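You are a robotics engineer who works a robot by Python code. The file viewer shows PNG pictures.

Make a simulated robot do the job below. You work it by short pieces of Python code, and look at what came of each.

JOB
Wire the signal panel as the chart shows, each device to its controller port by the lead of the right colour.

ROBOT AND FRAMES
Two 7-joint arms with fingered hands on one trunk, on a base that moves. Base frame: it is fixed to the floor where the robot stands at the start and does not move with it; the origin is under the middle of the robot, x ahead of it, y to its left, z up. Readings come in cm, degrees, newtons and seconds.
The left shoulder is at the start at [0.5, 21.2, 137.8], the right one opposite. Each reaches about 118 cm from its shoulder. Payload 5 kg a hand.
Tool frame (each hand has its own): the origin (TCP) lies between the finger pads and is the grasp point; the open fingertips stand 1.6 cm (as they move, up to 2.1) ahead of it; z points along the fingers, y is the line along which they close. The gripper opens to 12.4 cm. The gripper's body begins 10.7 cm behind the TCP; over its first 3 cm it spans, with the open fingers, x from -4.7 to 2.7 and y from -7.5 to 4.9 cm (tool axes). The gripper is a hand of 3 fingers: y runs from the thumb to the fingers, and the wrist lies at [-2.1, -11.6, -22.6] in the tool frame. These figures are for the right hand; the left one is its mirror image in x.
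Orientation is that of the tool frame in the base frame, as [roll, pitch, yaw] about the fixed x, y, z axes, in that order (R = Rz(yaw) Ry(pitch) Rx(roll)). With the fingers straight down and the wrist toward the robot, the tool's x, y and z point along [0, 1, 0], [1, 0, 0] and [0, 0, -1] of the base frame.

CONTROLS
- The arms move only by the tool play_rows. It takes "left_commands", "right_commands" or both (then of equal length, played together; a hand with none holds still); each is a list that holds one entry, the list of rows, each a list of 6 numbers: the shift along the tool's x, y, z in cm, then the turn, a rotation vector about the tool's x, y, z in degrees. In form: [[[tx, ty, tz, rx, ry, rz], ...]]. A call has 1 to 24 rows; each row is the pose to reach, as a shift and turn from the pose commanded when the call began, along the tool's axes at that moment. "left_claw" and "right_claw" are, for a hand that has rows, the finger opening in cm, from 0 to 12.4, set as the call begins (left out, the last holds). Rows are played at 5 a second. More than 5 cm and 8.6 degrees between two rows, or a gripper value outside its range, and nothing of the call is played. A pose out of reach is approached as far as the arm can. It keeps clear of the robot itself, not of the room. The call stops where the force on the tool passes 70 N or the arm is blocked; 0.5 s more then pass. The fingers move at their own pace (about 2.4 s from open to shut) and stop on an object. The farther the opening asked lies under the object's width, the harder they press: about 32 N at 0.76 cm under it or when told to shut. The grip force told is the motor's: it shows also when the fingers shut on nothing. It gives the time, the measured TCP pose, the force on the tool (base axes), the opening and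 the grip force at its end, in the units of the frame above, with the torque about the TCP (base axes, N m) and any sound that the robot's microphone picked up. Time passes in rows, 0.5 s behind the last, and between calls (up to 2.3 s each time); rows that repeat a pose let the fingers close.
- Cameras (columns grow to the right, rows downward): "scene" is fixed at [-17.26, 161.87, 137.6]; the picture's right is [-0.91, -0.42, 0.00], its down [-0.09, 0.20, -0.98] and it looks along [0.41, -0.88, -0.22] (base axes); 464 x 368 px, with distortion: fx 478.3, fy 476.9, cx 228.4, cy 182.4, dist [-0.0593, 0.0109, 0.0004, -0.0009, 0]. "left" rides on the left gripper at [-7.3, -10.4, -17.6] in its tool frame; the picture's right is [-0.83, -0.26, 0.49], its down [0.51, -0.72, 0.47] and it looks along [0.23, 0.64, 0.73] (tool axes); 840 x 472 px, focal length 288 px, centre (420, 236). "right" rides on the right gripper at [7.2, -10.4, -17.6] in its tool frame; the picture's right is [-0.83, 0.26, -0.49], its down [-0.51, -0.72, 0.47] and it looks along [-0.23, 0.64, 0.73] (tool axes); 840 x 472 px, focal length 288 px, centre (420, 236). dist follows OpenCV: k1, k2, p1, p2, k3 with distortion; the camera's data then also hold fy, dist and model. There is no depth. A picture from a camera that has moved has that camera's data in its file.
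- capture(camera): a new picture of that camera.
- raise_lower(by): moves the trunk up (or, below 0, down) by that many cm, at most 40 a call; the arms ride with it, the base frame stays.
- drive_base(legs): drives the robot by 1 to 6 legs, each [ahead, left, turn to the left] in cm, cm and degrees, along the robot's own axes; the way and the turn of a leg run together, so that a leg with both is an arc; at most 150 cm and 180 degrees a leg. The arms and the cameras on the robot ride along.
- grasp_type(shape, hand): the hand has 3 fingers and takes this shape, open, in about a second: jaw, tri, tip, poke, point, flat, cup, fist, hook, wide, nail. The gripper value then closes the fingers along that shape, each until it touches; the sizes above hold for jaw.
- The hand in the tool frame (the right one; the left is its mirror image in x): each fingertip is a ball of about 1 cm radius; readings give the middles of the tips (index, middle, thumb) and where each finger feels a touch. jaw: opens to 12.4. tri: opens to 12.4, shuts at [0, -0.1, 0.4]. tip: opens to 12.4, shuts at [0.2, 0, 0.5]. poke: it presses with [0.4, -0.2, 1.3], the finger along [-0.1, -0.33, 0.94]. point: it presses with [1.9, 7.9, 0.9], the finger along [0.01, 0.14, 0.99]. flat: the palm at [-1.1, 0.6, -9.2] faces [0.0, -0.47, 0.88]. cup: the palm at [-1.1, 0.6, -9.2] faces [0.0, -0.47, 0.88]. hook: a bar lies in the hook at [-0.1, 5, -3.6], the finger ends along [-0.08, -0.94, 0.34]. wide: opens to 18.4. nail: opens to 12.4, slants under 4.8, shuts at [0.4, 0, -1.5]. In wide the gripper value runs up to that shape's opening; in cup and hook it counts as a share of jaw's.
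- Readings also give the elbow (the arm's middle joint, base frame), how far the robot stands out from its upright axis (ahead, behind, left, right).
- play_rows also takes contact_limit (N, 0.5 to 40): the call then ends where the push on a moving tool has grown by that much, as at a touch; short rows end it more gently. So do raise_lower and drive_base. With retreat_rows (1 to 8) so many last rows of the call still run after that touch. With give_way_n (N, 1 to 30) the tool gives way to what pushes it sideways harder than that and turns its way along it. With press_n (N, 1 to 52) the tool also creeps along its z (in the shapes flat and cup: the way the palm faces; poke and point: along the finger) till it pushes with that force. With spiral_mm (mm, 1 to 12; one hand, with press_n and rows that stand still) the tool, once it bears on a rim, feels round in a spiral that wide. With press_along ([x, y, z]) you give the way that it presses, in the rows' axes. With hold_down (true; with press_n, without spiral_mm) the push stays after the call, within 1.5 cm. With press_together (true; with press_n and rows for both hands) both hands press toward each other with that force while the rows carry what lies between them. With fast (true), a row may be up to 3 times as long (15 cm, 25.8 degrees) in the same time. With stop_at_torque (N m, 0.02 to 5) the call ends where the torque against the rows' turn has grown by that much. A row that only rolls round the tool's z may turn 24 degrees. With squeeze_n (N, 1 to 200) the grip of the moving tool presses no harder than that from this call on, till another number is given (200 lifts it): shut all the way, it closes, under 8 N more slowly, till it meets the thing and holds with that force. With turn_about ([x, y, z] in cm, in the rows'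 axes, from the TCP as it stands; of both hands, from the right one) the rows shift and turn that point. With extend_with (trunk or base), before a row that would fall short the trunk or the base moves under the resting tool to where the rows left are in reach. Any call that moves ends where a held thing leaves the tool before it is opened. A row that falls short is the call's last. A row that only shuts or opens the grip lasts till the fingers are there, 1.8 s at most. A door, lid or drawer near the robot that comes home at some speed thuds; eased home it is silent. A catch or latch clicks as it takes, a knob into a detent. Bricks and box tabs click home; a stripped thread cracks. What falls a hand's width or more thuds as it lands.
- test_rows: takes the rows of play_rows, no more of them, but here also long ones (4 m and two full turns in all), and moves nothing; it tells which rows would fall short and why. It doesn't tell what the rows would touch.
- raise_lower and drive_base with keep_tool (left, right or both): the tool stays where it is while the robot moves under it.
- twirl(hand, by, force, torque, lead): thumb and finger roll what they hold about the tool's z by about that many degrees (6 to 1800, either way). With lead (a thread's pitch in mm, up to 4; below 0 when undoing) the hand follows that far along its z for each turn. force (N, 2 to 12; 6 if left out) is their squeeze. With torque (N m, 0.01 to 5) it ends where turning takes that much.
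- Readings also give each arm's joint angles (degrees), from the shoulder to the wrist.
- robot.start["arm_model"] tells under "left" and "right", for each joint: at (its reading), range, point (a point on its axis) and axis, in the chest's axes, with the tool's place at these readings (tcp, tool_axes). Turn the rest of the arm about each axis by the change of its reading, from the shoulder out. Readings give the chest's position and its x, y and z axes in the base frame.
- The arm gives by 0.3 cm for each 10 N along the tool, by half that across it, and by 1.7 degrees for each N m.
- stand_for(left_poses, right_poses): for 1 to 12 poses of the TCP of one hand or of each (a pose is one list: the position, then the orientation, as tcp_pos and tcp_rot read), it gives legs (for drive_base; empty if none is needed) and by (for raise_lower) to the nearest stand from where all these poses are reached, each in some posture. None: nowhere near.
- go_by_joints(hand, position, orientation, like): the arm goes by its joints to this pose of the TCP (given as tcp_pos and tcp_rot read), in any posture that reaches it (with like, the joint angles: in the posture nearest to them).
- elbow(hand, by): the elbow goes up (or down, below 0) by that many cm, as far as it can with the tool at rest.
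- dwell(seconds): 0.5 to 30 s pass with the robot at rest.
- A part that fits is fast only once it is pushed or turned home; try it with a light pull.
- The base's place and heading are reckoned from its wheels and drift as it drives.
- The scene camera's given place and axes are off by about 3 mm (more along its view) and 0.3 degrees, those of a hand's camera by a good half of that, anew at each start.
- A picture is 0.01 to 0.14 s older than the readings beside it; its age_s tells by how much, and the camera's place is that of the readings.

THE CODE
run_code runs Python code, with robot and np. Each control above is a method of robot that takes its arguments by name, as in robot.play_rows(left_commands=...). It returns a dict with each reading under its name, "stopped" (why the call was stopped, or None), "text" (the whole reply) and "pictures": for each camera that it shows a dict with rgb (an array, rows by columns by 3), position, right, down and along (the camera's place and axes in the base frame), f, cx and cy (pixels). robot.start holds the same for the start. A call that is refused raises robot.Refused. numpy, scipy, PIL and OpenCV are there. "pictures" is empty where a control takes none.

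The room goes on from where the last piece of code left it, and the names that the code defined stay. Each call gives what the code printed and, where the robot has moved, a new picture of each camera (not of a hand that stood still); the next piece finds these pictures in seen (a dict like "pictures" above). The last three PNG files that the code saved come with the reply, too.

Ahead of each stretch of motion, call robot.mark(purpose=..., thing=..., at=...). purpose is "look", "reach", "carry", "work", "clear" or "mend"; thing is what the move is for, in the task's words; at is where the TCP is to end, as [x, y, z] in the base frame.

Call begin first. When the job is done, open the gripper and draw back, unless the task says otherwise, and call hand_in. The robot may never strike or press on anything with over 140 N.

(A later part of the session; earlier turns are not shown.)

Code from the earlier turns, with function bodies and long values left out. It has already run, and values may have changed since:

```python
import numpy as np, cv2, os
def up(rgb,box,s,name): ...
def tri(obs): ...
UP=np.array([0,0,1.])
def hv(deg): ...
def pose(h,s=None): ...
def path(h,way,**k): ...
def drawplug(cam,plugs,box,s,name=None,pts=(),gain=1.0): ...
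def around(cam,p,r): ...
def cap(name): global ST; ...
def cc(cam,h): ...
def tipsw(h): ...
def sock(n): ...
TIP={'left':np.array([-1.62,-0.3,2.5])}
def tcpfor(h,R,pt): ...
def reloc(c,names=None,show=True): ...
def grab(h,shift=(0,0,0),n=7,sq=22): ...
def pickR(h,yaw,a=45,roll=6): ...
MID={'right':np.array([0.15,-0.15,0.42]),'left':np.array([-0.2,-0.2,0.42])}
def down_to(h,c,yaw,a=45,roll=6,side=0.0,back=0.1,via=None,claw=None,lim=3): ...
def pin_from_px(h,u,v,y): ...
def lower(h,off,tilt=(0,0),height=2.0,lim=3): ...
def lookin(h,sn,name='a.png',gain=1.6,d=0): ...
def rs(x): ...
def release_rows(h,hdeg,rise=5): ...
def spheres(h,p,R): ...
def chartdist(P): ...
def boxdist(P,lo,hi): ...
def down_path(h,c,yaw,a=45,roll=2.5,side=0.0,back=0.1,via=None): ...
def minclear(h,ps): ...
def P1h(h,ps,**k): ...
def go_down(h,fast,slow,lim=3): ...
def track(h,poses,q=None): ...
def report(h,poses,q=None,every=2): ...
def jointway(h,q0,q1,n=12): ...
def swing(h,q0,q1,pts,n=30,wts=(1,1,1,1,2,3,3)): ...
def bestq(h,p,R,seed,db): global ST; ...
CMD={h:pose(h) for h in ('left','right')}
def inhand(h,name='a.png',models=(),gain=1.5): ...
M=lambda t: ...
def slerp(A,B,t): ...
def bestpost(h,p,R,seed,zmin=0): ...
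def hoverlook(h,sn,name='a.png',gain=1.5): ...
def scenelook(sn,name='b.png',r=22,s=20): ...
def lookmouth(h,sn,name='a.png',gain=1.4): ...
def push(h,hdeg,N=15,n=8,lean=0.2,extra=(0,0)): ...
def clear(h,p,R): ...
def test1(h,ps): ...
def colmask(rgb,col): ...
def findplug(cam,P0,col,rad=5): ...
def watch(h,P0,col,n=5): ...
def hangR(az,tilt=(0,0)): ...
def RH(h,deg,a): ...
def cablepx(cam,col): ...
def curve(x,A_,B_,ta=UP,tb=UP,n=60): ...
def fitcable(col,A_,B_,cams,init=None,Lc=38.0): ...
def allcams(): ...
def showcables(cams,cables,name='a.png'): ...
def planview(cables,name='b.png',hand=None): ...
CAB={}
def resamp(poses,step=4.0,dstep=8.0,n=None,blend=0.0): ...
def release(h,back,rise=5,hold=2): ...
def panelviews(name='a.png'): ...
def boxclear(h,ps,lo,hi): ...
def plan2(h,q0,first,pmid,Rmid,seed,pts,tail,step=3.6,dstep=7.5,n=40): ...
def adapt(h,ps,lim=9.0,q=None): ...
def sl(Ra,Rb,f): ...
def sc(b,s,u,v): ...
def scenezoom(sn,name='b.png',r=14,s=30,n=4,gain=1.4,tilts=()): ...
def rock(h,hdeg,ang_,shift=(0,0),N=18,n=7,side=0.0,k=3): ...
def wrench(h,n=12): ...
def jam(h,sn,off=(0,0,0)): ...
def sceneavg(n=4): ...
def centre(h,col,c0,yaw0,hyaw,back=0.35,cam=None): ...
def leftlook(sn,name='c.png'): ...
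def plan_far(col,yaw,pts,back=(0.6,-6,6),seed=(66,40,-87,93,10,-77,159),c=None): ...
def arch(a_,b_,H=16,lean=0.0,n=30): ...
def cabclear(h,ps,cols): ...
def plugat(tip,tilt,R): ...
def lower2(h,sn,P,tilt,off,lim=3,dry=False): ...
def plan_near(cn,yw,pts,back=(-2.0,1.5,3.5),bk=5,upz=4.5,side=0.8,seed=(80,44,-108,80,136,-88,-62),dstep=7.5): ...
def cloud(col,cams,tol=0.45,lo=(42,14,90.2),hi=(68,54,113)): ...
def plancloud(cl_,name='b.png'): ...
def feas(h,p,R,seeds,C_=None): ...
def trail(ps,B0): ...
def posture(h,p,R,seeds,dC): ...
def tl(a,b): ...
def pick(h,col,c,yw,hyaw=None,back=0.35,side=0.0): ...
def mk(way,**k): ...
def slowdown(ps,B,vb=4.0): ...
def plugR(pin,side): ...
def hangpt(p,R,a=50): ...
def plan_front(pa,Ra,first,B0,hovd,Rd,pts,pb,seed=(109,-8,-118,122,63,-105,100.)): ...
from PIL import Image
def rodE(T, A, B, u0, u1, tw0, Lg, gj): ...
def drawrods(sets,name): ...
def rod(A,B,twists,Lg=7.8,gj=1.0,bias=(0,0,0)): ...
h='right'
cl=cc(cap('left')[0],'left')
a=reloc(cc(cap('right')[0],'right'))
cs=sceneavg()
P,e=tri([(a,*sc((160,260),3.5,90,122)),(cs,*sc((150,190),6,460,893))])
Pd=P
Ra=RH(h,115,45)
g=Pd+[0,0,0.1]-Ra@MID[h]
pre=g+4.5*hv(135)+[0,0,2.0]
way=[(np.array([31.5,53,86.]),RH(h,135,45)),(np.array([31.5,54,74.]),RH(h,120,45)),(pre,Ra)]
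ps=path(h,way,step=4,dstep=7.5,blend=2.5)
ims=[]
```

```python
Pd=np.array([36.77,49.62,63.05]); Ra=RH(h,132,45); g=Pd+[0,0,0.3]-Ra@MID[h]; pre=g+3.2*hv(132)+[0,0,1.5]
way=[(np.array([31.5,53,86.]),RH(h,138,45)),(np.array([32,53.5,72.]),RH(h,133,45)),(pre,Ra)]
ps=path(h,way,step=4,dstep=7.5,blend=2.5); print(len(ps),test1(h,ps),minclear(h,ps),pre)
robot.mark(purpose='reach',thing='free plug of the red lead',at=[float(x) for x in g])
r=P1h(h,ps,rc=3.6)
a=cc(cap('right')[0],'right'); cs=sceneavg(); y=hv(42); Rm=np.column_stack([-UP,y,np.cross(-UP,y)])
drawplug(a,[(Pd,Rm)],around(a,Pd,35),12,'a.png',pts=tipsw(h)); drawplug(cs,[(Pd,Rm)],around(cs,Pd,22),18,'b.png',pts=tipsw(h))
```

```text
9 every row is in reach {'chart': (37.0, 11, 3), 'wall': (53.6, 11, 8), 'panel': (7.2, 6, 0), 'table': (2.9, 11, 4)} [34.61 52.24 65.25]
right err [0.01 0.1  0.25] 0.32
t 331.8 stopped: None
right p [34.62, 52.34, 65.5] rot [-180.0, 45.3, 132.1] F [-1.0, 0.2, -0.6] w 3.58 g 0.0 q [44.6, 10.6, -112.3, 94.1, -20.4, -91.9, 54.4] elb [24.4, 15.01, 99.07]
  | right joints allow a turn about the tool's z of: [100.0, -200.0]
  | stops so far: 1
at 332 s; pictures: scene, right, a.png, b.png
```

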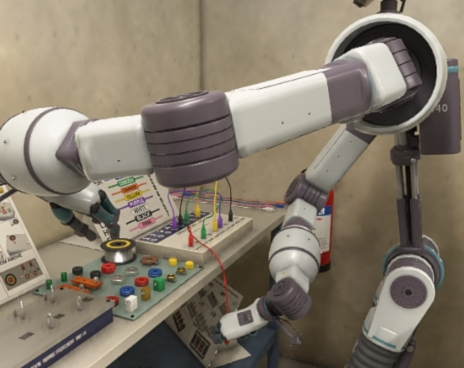

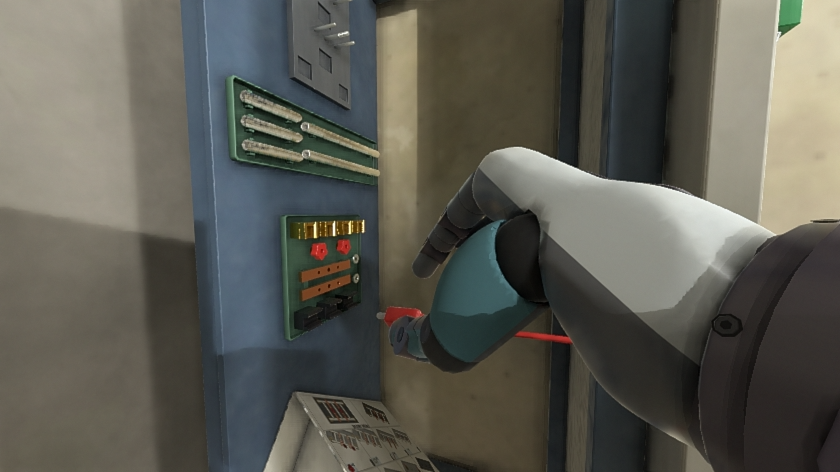

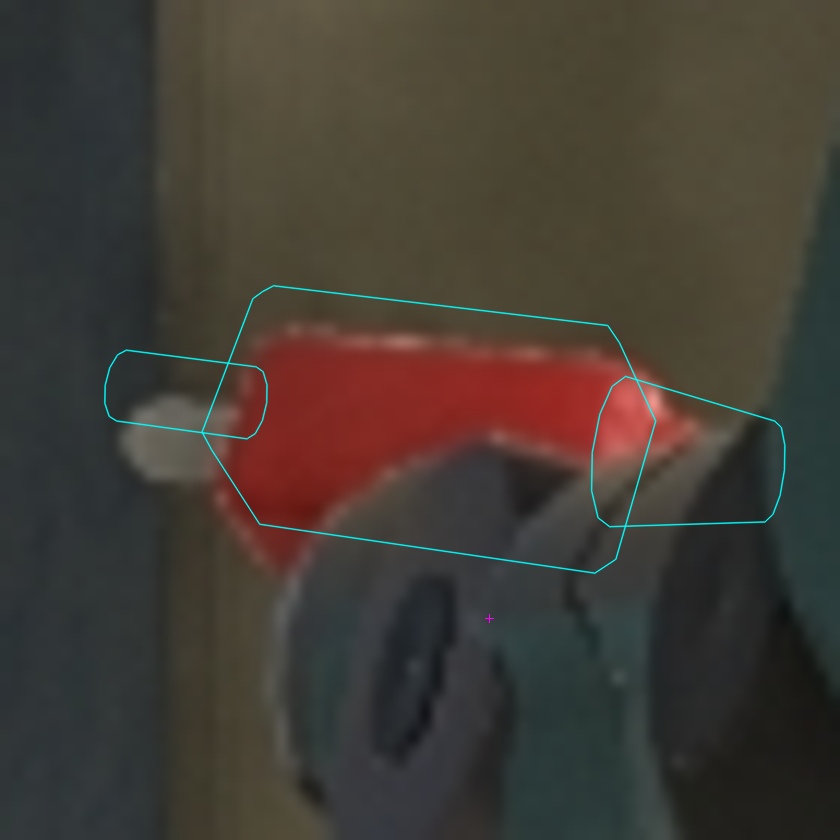

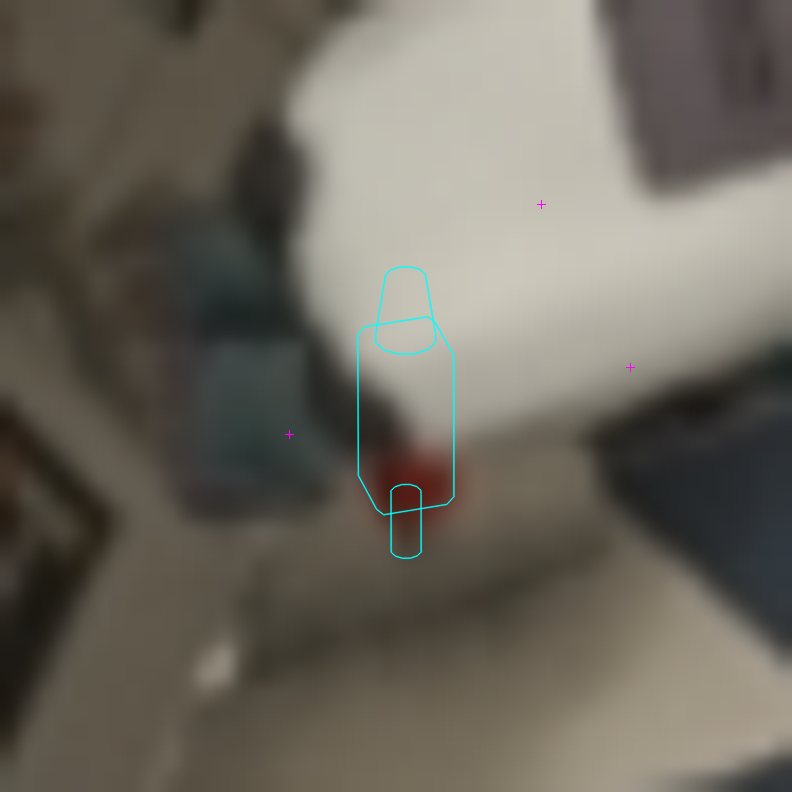

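```python
ba=around(a,Pd,35); bs=around(cs,Pd,22)
Pb,e=tri([(a,*sc(ba,12,262,447)),(cs,*sc(bs,18,417,492))]); print(Pb,e)
P2=Pb+[0,0,1.4]
for yw in (42,):
    y=hv(yw); Rm=np.column_stack([-UP,y,np.cross(-UP,y)]); drawplug(a,[(P2,Rm)],ba,12,'a.png',gain=1.5)
print(P2, a['right'],a['down'],a['along'])
```

```text
[36.68 49.38 61.67] [0.11, 0.11]
[36.68 49.38 63.07] [ 0.35 -0.    0.94] [-0.08 -1.    0.03] [ 0.93 -0.08 -0.35]
at 332 s; pictures: a.png
```

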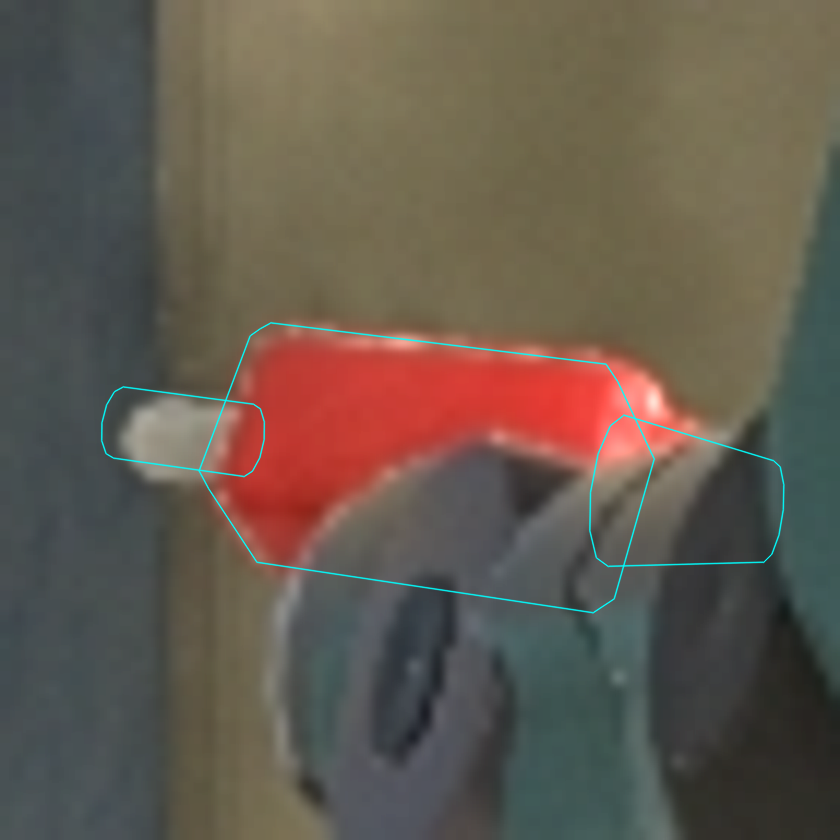

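```python
Pd=np.array([36.7,49.43,63.2]); g=Pd+[0,0,0.25]-Ra@MID[h]
ps=path(h,[(g+1.2*hv(132)+[0,0,0.3],Ra),(g,Ra)],step=1.6,blend=0.6); ps.append(ps[-1]); print(len(ps))
r=P1h(h,ps,rc=2.8)
y=hv(42); Rm=np.column_stack([-UP,y,np.cross(-UP,y)]); a=cc(cap('right')[0],'right'); cs=sceneavg(); print(np.array(tipsw(h)))
drawplug(a,[(Pd,Rm)],around(a,Pd,35),12,'a.png',pts=tipsw(h),gain=1.5); drawplug(cs,[(Pd,Rm)],around(cs,Pd,22),18,'b.png',pts=tipsw(h),gain=1.4)
```

```text
5
right err [0.14 0.21 0.27] 0.32
t 333.2 stopped: None
right p [36.82, 49.88, 64.12] rot [-180.0, 45.3, 132.1] F [0.2, -0.3, 0.1] w 2.65 g 0.1 q [45.6, 12.7, -112.6, 92.9, -20.1, -88.6, 55.7] elb [25.16, 13.38, 100.06]
  | right joints allow a turn about the tool's z of: [150.0, -210.0]
  | stops so far: 1
[[38.7  51.2  63.62]
 [34.37 51.95 69.05]
 [35.13 47.95 63.87]]
at 334 s; pictures: scene, right, a.png, b.png
```

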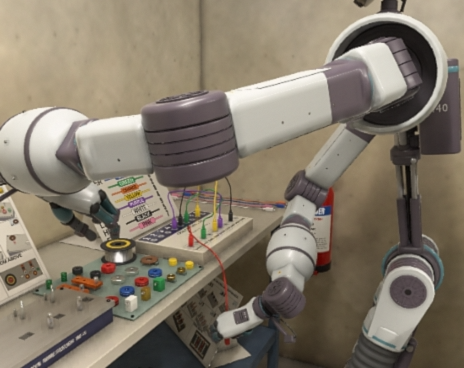

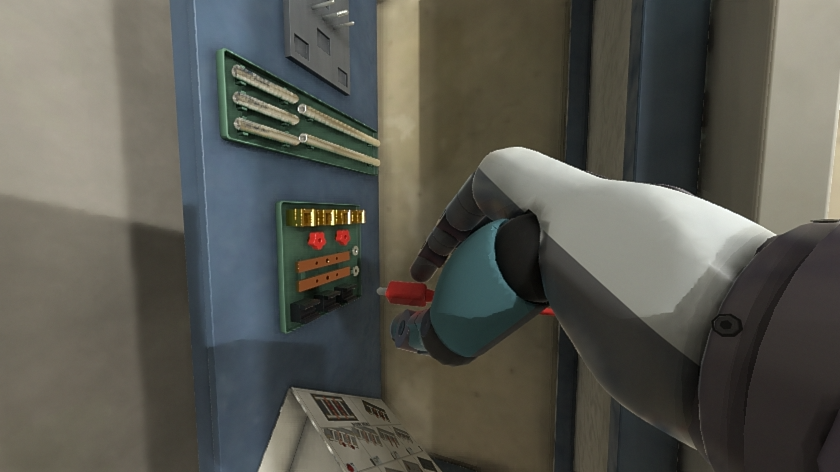

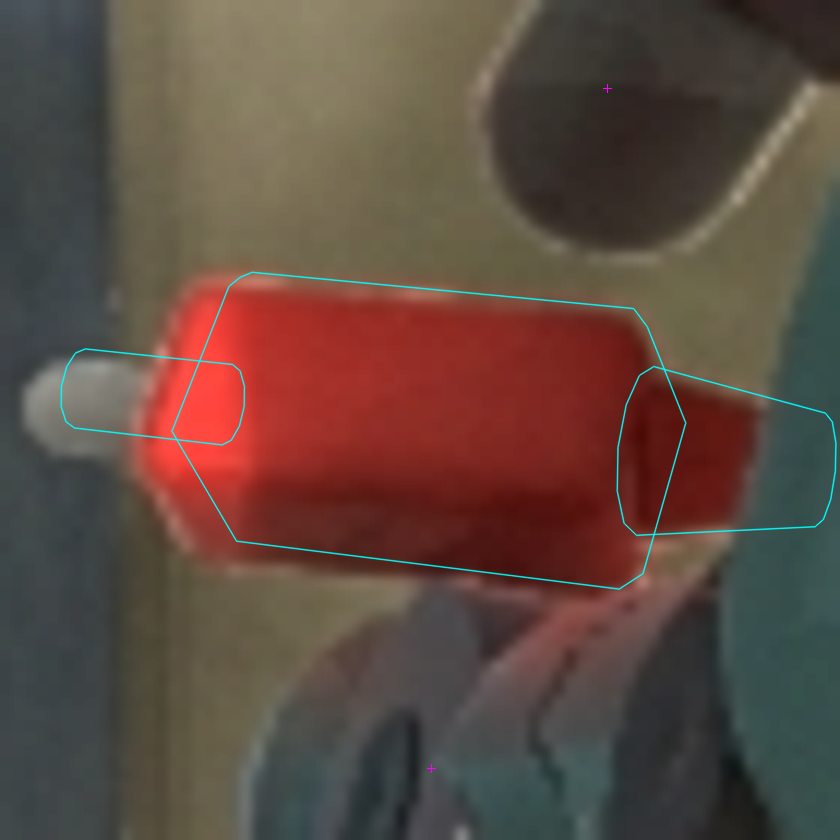

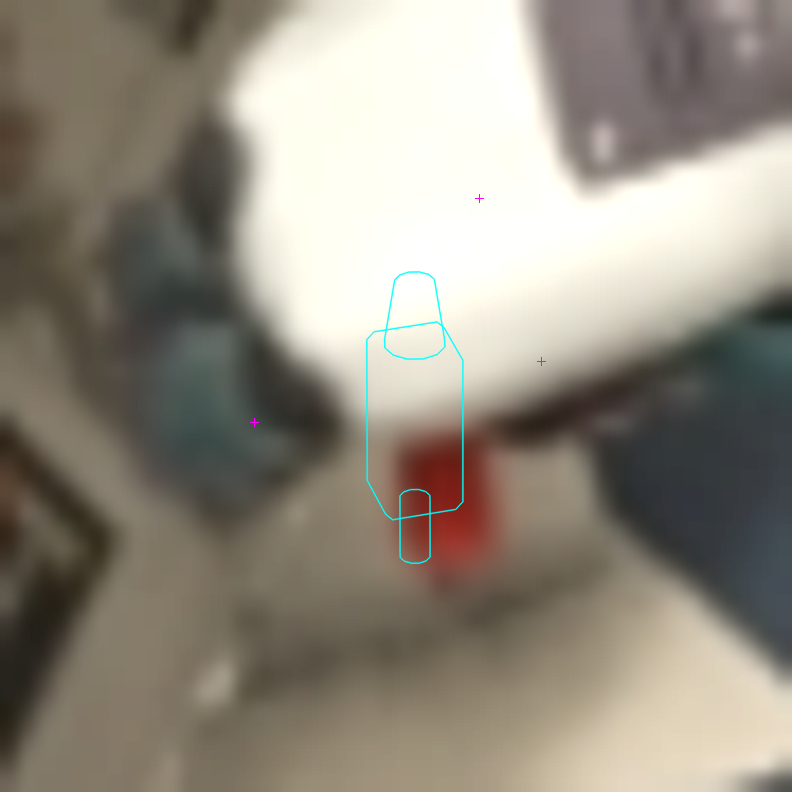

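```python
A_=[];B_=[]
for i in range(4):
    a=cc(cap('right')[0],'right'); cs=cc(cap('scene')[0],'scene')
    A_.append(drawplug(a,[(Pd,Rm)],around(a,Pd,35),4,None,gain=1.5)); B_.append(drawplug(cs,[(Pd,Rm)],around(cs,Pd,14),10,None,gain=1.4))
Image.fromarray(np.vstack([np.hstack(A_),np.hstack(B_)])).save('a.png'); print(pose(h)[0],np.array(tipsw(h)))
```

```text
[36.82 49.88 64.12] [[38.7  51.2  63.62]
 [34.37 51.95 69.05]
 [35.13 47.95 63.87]]
at 336 s; pictures: a.png
```

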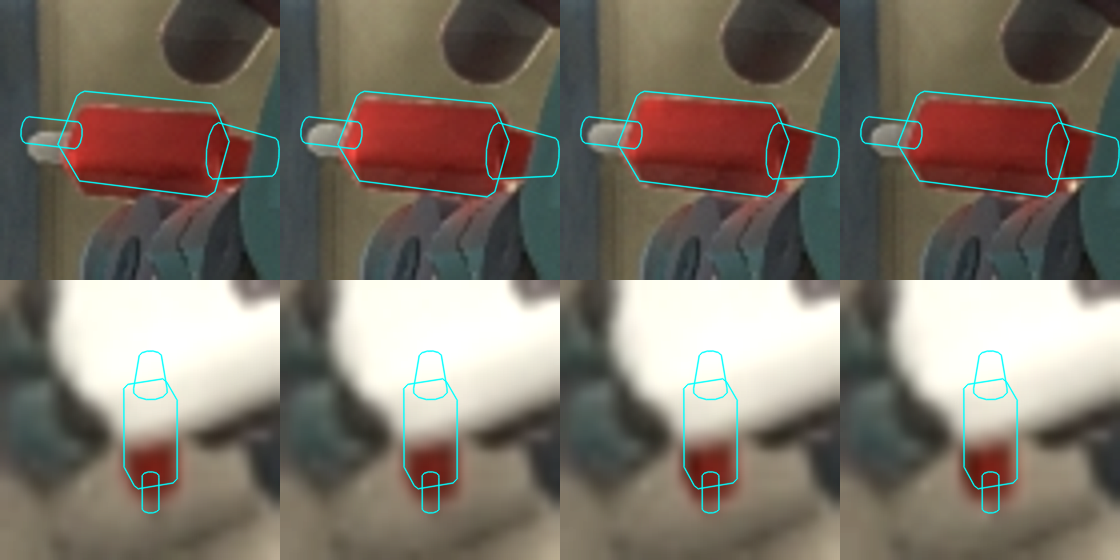

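```python
p,R=CMD[h]; ps=[(p+[-0.05,-0.05,-0.15],R)]*6
r=P1h(h,ps,rc=0,squeeze_n=12); print(r['right_fingertips'],r['right_touch'],np.array(tipsw(h)))
a=cc(cap('right')[0],'right'); cs=sceneavg()
drawplug(a,[(Pd,Rm)],around(a,Pd,35),12,'a.png',pts=tipsw(h),gain=1.5); drawplug(cs,[(Pd,Rm)],around(cs,Pd,22),18,'b.png',pts=tipsw(h),gain=1.4)
```

```text
right err [-0.12 -0.26 -0.04] 0.0
t 338.5 stopped: None
right p [36.65, 49.57, 63.93] rot [-180.0, 45.3, 132.1] F [1.0, -0.2, 0.3] w 1.2 g 12.0 q [45.5, 12.9, -112.6, 92.9, -20.3, -88.5, 55.8] elb [24.73, 13.24, 100.17]
  | left_mean force: [0.13, 0.26, -0.08]
  | right_mean force: [0.19, -0.1, 0.02]
  | right_touch: [[0.18, 0.76, 0.44], -, [0.05, -0.66, 0.32]]
  | right joints allow a turn about the tool's z of: [150.0, -210.0]
  | stops so far: 1
[[0.35, 1.52, 0.55], [-1.37, -0.5, -6.36], [0.03, -1.46, 0.3]] [[0.18, 0.76, 0.44], None, [0.05, -0.66, 0.32]] [[37.87 50.48 63.29]
 [33.89 51.87 69.38]
 [35.7  48.45 63.7 ]]
at 339 s; pictures: scene, right, a.png, b.png
```

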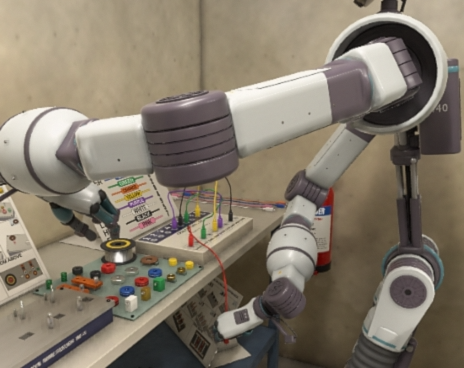

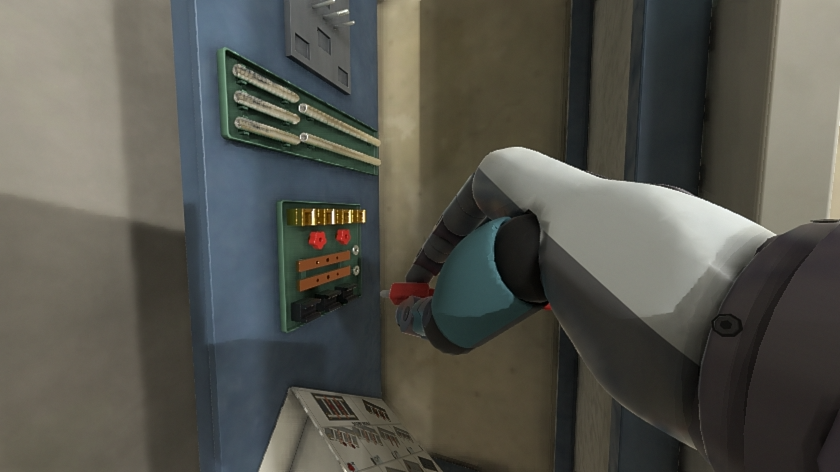

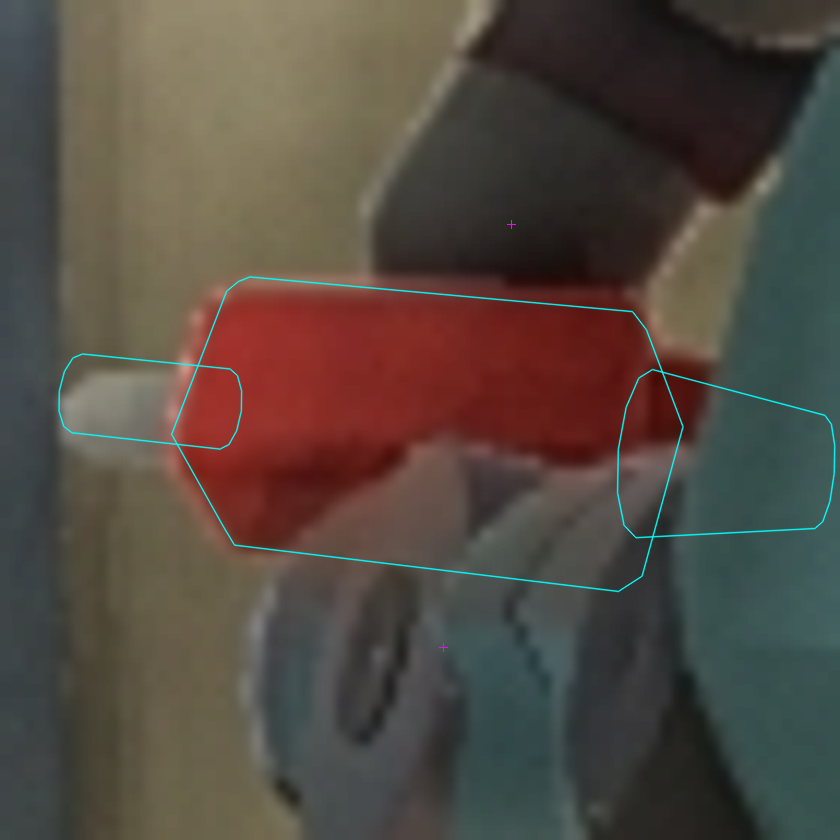

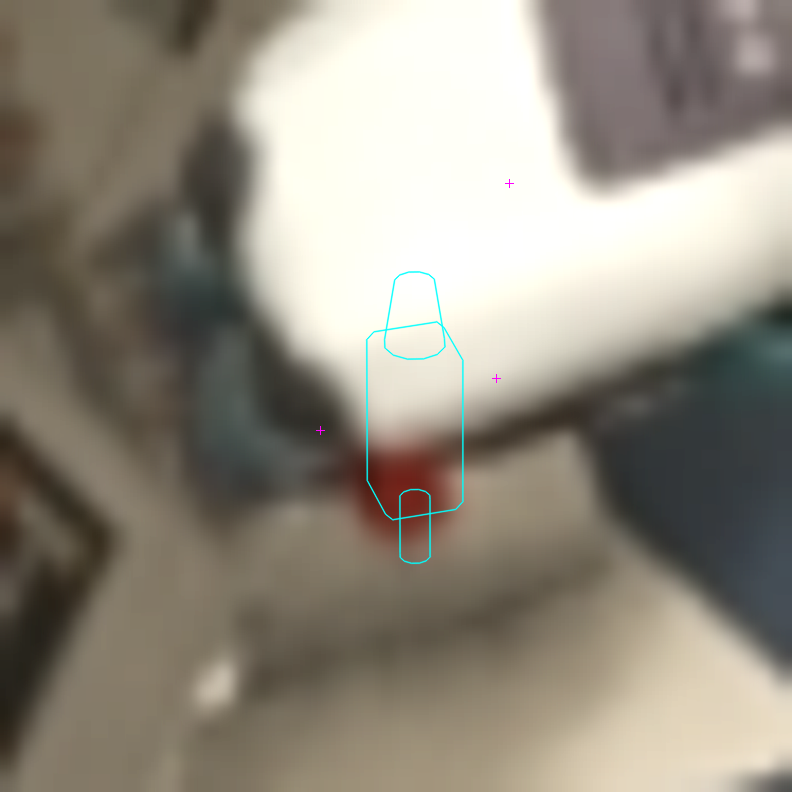

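```python
p,R=pose(h); TIP[h]=R.T@(np.array([36.82,49.36,60.75])-p); print(TIP[h])
Rc=RH(h,266,45); hov=tcpfor(h,Rc,sock('c3')+[0,0,1.6]); print(hov)
p,R=CMD[h]
way=[(np.array([33,50,68.]),RH(h,134,45)),(np.array([31.5,48.5,85.]),RH(h,155,45)),(np.array([36,46.5,103.]),RH(h,185,45)),(np.array([46,45,110.]),RH(h,222,45)),(np.array([57,43.2,109.5]),RH(h,256,45)),(hov+[0,0.3,11],Rc),(hov,Rc)]
ps=adapt(h,path(h,way,step=4,dstep=7.5,blend=2.5),11); tr=report(h,ps); print(len(ps),test1(h,ps[:24]),'|',test1(h,ps[1::2]))
for c_ in CAB: print(c_,cabclear(h,ps[10:],[c_]))
```

```text
[ 2.07 -0.01  2.43]
[60.16 42.48 94.78]
0 ok [35. 50. 65.] [  46.   13. -113.   96.  -20.  -90.   55.] dq 3 E [ 25.  13. 100.] W [17. 53. 83.]
2 ok [33. 50. 72.] [  49.   17. -115.  109.  -21.  -94.   50.] dq 7 E [ 27.  10. 102.] W [14. 50. 90.]
4 ok [32. 49. 80.] [  55.   21. -117.  121.  -20.  -93.   43.] dq 6 E [ 30.   6. 107.] W [14. 47. 97.]
6 ok [32. 48. 87.] [  63.   25. -118.  132.  -16.  -88.   37.] dq 5 E [ 33.   3. 112.] W [ 14.  43. 105.]
8 ok [34. 47. 95.] [  74.   31. -117.  140.   -9.  -76.   31.] dq 7 E [ 35.  -2. 120.] W [ 18.  38. 112.]
10 FAIL [ 36.  47. 102.] [  87.   39. -117.  144.    2.  -59.   24.] dq 10 E [ 35.  -7. 130.] W [ 23.  34. 119.]
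11 FAIL [ 37.  46. 104.] [  94.   42. -118.  144.    7.  -48.   20.] dq 11 E [ 34.  -9. 134.] W [ 25.  32. 121.]
12 ok [ 39.  46. 105.] [  99.   44. -120.  142.   11.  -38.   16.] dq 11 E [ 33. -10. 138.] W [ 28.  31. 122.]
14 ok [ 42.  46. 107.] [ 112.   43. -128.  136.   19.  -16.    8.] dq 11 E [ 32. -10. 145.] W [ 35.  29. 125.]
16 ok [ 45.  45. 109.] [ 123.   38. -138.  128.   21.    5.    6.] dq 11 E [ 32.  -7. 153.] W [ 42.  27. 127.]
18 ok [ 49.  44. 110.] [ 127.   33. -143.  116.   16.   26.    5.] dq 11 E [ 34.  -4. 156.] W [ 50.  26. 127.]
20 ok [ 54.  44. 110.] [ 124.   27. -144.  102.   11.   47.    3.] dq 10 E [ 36.   1. 155.] W [ 59.  26. 127.]
22 ok [ 58.  43. 108.] [ 118.   21. -143.   85.    5.   65.   -1.] dq 9 E [ 40.   5. 152.] W [ 68.  27. 125.]
24 ok [ 60.  43. 100.] [ 110.   17. -143.   75.    3.   71.   -6.] dq 3 E [ 42.   8. 146.] W [ 71.  27. 118.]
26 ok [60. 42. 95.] [ 104.   16. -144.   71.    2.   70.   -9.] dq 2 E [ 43.   9. 141.] W [ 71.  27. 112.]
{'chart': (7.9, 23, 26), 'wall': (16.8, 22, 24), 'panel': (3.0, 6, 26), 'table': (3.9, 11, 3)}
27 right hand would fall short: row 11, 12 (row 11: joint 4 at its end (1 is at the shoulder); short by 2.5 cm and 4.0 degrees; another posture of the arm reaches the last pose; with extend_with the robo | right hand would fall short: row 6 (row 6: joint 4 at its end (1 is at the shoulder); short by 4.2 cm and 8.0 degrees; another posture of the arm reaches the last pose; with extend_with the robot look
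purple [17.1, 16.7, 16.3, 16.0, 16.1, 16.2, 16.6, 16.0, 14.4, 12.9, 11.7, 10.7, 9.0, 6.7, 4.1, 1.3, 0.3]
green [11.9, 11.7, 11.4, 11.3, 11.5, 12.1, 12.9, 13.5, 13.7, 13.6, 13.8, 14.2, 13.7, 11.0, 8.0, 5.3, 4.1]
yellow [13.8, 12.7, 11.6, 10.8, 9.8, 9.2, 8.8, 8.3, 7.6, 7.2, 7.5, 7.3, 5.8, 4.5, 4.4, 5.4, 5.8]
black [21.7, 20.1, 18.6, 17.1, 15.5, 14.0, 12.5, 11.0, 9.0, 7.7, 7.0, 7.0, 5.5, 2.9, 0.2, -1.7, -1.5]
at 339 s; pictures: scene
```

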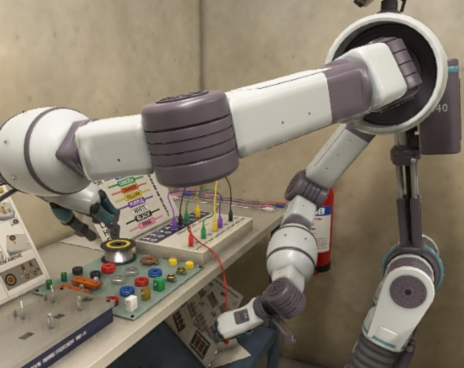

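```python
way=[(np.array([33,50,68.]),RH(h,134,45)),(np.array([32.5,50,85.]),RH(h,140,45)),(np.array([38.5,48.5,98.]),RH(h,152,45)),(np.array([47,46,107.]),RH(h,185,45)),(np.array([54,44.3,110.]),RH(h,228,45)),(hov+[-0.8,0.6,13],RH(h,260,45)),(hov+[0,0.3,7],Rc),(hov,Rc)]
ps=adapt(h,path(h,way,step=4,dstep=7.5,blend=2.5),11); tr=report(h,ps); print(len(ps),test1(h,ps[:24]),'|',test1(h,ps[1::2]))
for c_ in CAB: print(c_,cabclear(h,ps[8:],[c_]))
```

```text
0 ok [35. 50. 65.] [  46.   13. -113.   96.  -20.  -90.   55.] dq 3 E [ 25.  13. 100.] W [17. 53. 83.]
2 ok [33. 50. 72.] [  48.   15. -113.  108.  -20.  -96.   50.] dq 6 E [ 26.  11. 102.] W [14. 52. 90.]
4 ok [33. 50. 80.] [  52.   17. -112.  118.  -17. -101.   45.] dq 5 E [ 29.  10. 104.] W [14. 51. 97.]
6 ok [34. 50. 88.] [  57.   19. -109.  127.  -13. -103.   40.] dq 4 E [ 31.   8. 108.] W [ 15.  49. 105.]
8 ok [37. 49. 95.] [  64.   23. -105.  134.   -6.  -98.   34.] dq 4 E [ 34.   5. 113.] W [ 19.  46. 112.]
10 ok [ 41.  48. 100.] [  73.   30. -103.  138.    3.  -84.   27.] dq 9 E [ 35.  -1. 120.] W [ 23.  42. 118.]
12 ok [ 44.  47. 104.] [  82.   39. -102.  138.   13.  -62.   17.] dq 11 E [ 34.  -7. 127.] W [ 29.  37. 122.]
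14 ok [ 47.  46. 107.] [  92.   45. -105.  134.   25.  -40.    4.] dq 11 E [ 32. -11. 134.] W [ 35.  32. 125.]
16 ok [ 50.  45. 108.] [ 105.   45. -117.  128.   41.  -19.  -12.] dq 11 E [ 32. -11. 142.] W [ 41.  29. 126.]
18 ok [ 51.  45. 109.] [ 122.   37. -137.  122.   50.    3.  -19.] dq 11 E [ 33.  -6. 153.] W [ 45.  27. 126.]
20 FAIL [ 53.  44. 110.] [ 129.   29. -147.  115.   37.   22.   -8.] dq 11 E [ 34.  -1. 158.] W [ 51.  26. 127.]
21 FAIL [ 54.  44. 110.] [ 128.   28. -147.  111.   28.   29.   -2.] dq 9 E [ 35.  -0. 158.] W [ 53.  26. 127.]
22 ok [ 55.  44. 109.] [ 126.   26. -147.  105.   21.   38.    0.] dq 9 E [ 36.   1. 157.] W [ 57.  26. 127.]
24 ok [ 58.  43. 108.] [ 122.   22. -147.   93.   14.   55.   -1.] dq 9 E [ 38.   4. 155.] W [ 64.  26. 126.]
26 ok [ 60.  43. 104.] [ 115.   17. -147.   80.    8.   69.   -7.] dq 6 E [ 41.   8. 150.] W [ 70.  27. 122.]
28 ok [60. 43. 97.] [ 108.   15. -147.   73.    6.   70.  -11.] dq 4 E [ 43.  10. 144.] W [ 71.  27. 114.]
29 ok [60. 42. 95.] [ 106.   14. -147.   71.    6.   70.  -11.] dq 2 E [ 43.  10. 142.] W [ 71.  27. 112.]
{'chart': (7.9, 23, 29), 'wall': (16.8, 22, 28), 'panel': (3.0, 6, 29), 'table': (2.2, 11, 4)}
30 every row is in reach | every row is in reach
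purple [18.1, 16.7, 15.6, 14.9, 14.8, 15.0, 15.2, 14.4, 13.7, 13.2, 12.9, 12.5, 12.2, 11.8, 11.1, 10.4, 9.8, 9.1, 6.7, 4.2, 1.3, 0.3]
green [11.1, 9.5, 8.4, 8.0, 8.5, 9.6, 10.7, 11.4, 12.1, 12.8, 13.3, 13.7, 14.1, 14.1, 13.7, 13.8, 14.2, 14.0, 11.2, 8.1, 5.3, 4.1]
yellow [15.2, 13.5, 11.9, 10.5, 9.5, 8.9, 8.3, 7.9, 7.8, 7.5, 7.4, 7.4, 7.4, 7.4, 7.5, 7.6, 6.9, 6.2, 4.5, 4.4, 5.4, 5.8]
black [24.5, 23.1, 21.1, 18.7, 16.5, 14.6, 13.1, 11.8, 10.7, 9.9, 9.2, 8.5, 8.0, 7.6, 6.9, 6.5, 6.6, 5.7, 3.0, 0.3, -1.6, -1.5]
at 339 s; pictures: scene
```

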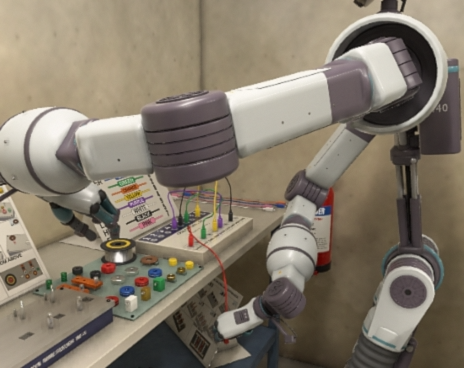

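```python
robot.mark(purpose='carry',thing='red lead plug to controller port 3',at=[float(x) for x in hov-[0,0,2.6]])
r=P1h(h,ps[:24],rc=0,squeeze_n=20); rest=ps[24:]
print(r['right_fingertips'],r['right_touch'])
cs=sceneavg(); up(cs['rgb'],(130,150,270,270),7,'a.png')
```

```text
right err [-0.05 -0.23 -0.2 ] 0.09
t 344.6 stopped: None
right p [56.5, 43.49, 108.74] rot [180.0, 45.0, -116.8] F [0.3, 0.4, 0.8] w 1.2 g 20.2 q [123.3, 26.3, -144.7, 99.0, 13.2, 45.7, 3.1] elb [36.83, 1.3, 154.74]
  | right_touch: [[0.32, 0.92, 0.42], -, [0.26, -0.51, 0.28]]
  | right joints allow a turn about the tool's z of: [90.0, -170.0]
  | stops so far: 1
[[0.43, 1.37, 0.55], [-1.23, -0.31, -7.08], [0.09, -1.29, 0.3]] [[0.32, 0.92, 0.42], None, [0.26, -0.51, 0.28]]
at 345 s; pictures: scene, right, a.png
```

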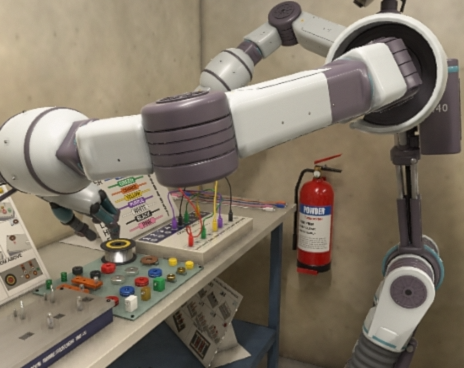

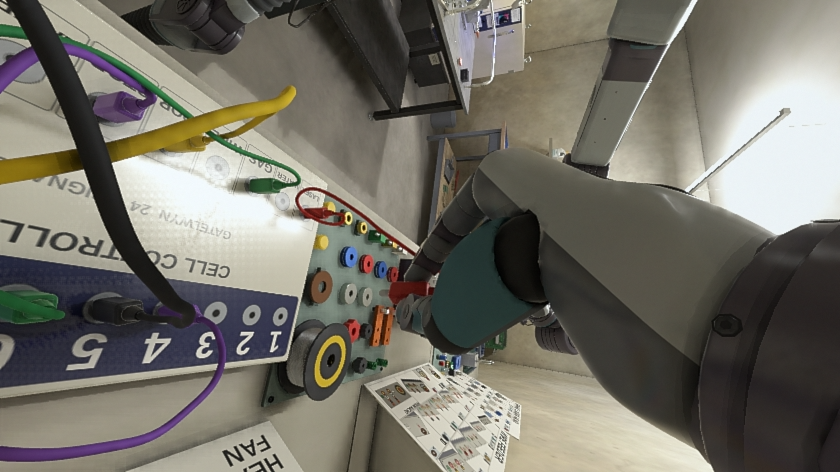

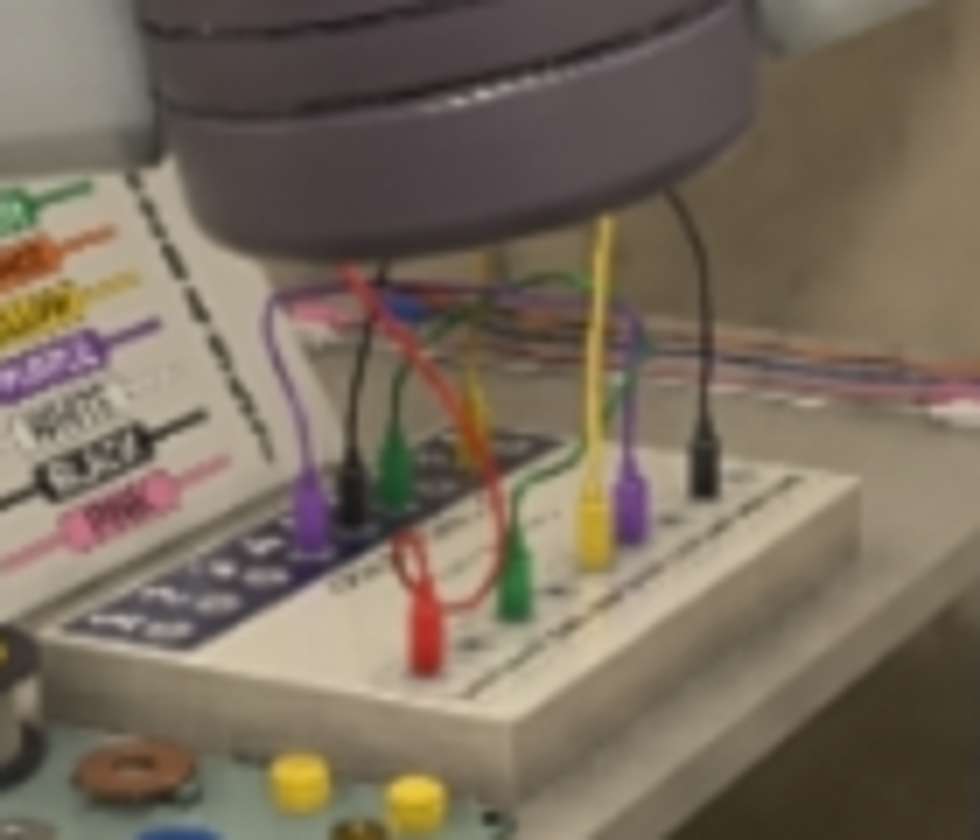

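```python
a=reloc(cc(cap('right')[0],'right')); up(a['rgb'],(230,150,430,270),6,'a.png')
cl=cc(cap('left')[0],'left'); up(cl['rgb'],(280,340,440,472),6,'b.png')
def curve3(c1,uv1,c2,uv2):
    uv2=np.array(uv2,float); t=np.linspace(0,len(uv2)-1,200); U=np.column_stack([np.interp(t,np.arange(len(uv2)),uv2[:,k]) for k in (0,1)]); out=[]
    for i,u in enumerate(uv1):
        f=i/(len(uv1)-1); best=None
        for j,v in enumerate(U):
            P,e=tri([(c1,*u),(c2,*v)]); s=e[0]+1.0*abs(j/199-f)
            if best is None or s<best[0]: best=(s,P,e[0])
        out.append(best[1]); print(np.round(best[1],1),best[2])
    return np.array(out)
S=lambda L:[sc((130,150),7,*x) for x in L]
Xc=curve3(a,[(330,212),(337,218),(325,222),(305,213),(298,199),(310,189),(330,196),(370,222),(415,252)],cs,S([(425,585),(418,545),(402,535),(400,565),(420,598),(460,608),(495,585),(503,530),(480,440),(430,370),(350,275)]))
```

```text
reloc [('c1', [0.13, -0.27]), ('c2', [0.12, -0.27])] [-0.1   0.13  0.08  0.07  0.04  0.04] 0.09290400003237666
[47.6 50.3 93.8] 0.02
[48.5 49.8 95.3] 0.01
[49.1 49.6 94. ] 0.0
[48.5 48.  92.2] 0.0
[47.4 46.7 92. ] 0.01
[46.3 46.4 93.6] 0.0
[48.2 44.5 98.2] 0.01
[ 50.1  46.2 102.1] 0.04
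[ 52.1  48.6 106. ] 0.27
at 345 s; pictures: a.png, b.png
```

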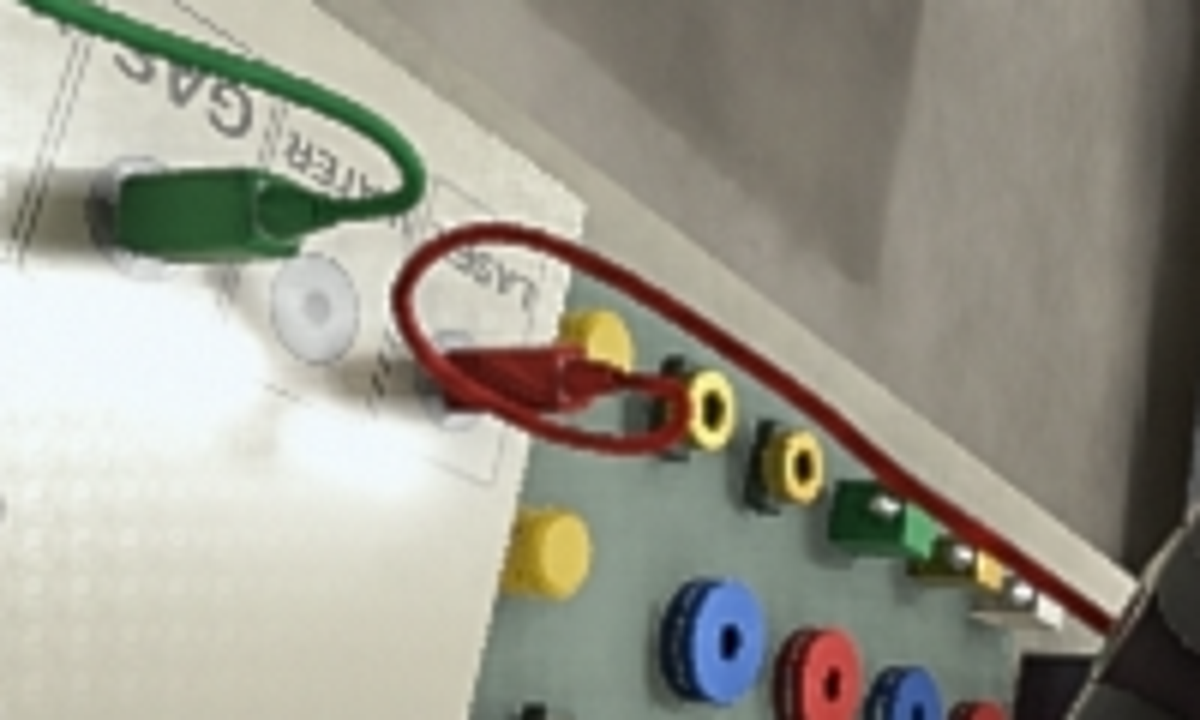

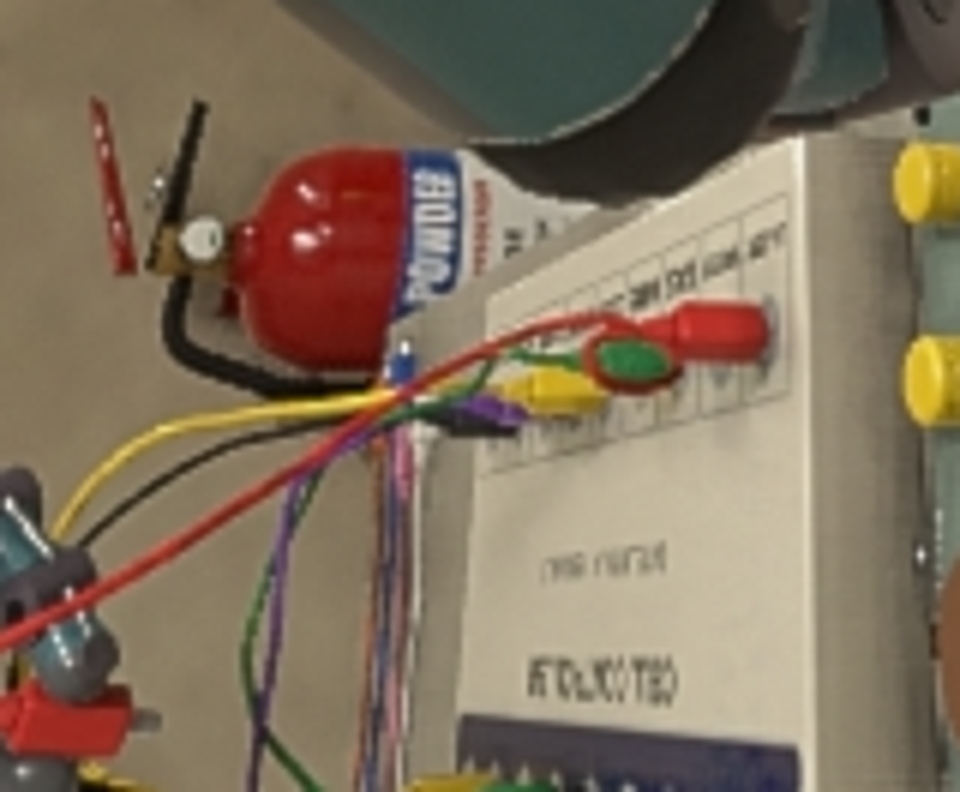

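```python
robot.mark(purpose='work',thing='red lead: draw its curl off the WATER socket',at=[57.5,47,116])
ps=path(h,[(np.array([57.5,47,116.]),RH(h,252,45))],step=2.0); print(len(ps),test1(h,ps))
r=P1h(h,ps,contact_limit=3)
cs=sceneavg(); up(cs['rgb'],(130,150,270,270),7,'a.png'); a=cc(cap('right')[0],'right'); up(a['rgb'],around(a,sock('d2')+[0,0,5],70),6,'b.png'); cl=cc(cap('left')[0],'left'); up(cl['rgb'],(220,340,440,472),5,'c.png')
```

```text
6 every row is in reach
right err [ 0.11 -0.09  0.07] 0.21
t 349.1 stopped: None
right p [57.61, 46.91, 116.07] rot [-179.9, 45.1, -108.1] F [-0.2, -0.4, -0.2] w 1.2 g 20.2 q [119.3, 28.7, -128.7, 93.3, -4.5, 56.3, 19.0] elb [37.08, -0.06, 152.42]
  | right_touch: [[0.23, 0.76, 0.33], -, [0.22, -0.48, 0.29]]
  | right joints allow a turn about the tool's z of: [260.0, -180.0]
  | stops so far: 1
at 349 s; pictures: scene, right, a.png, b.png, c.png
```

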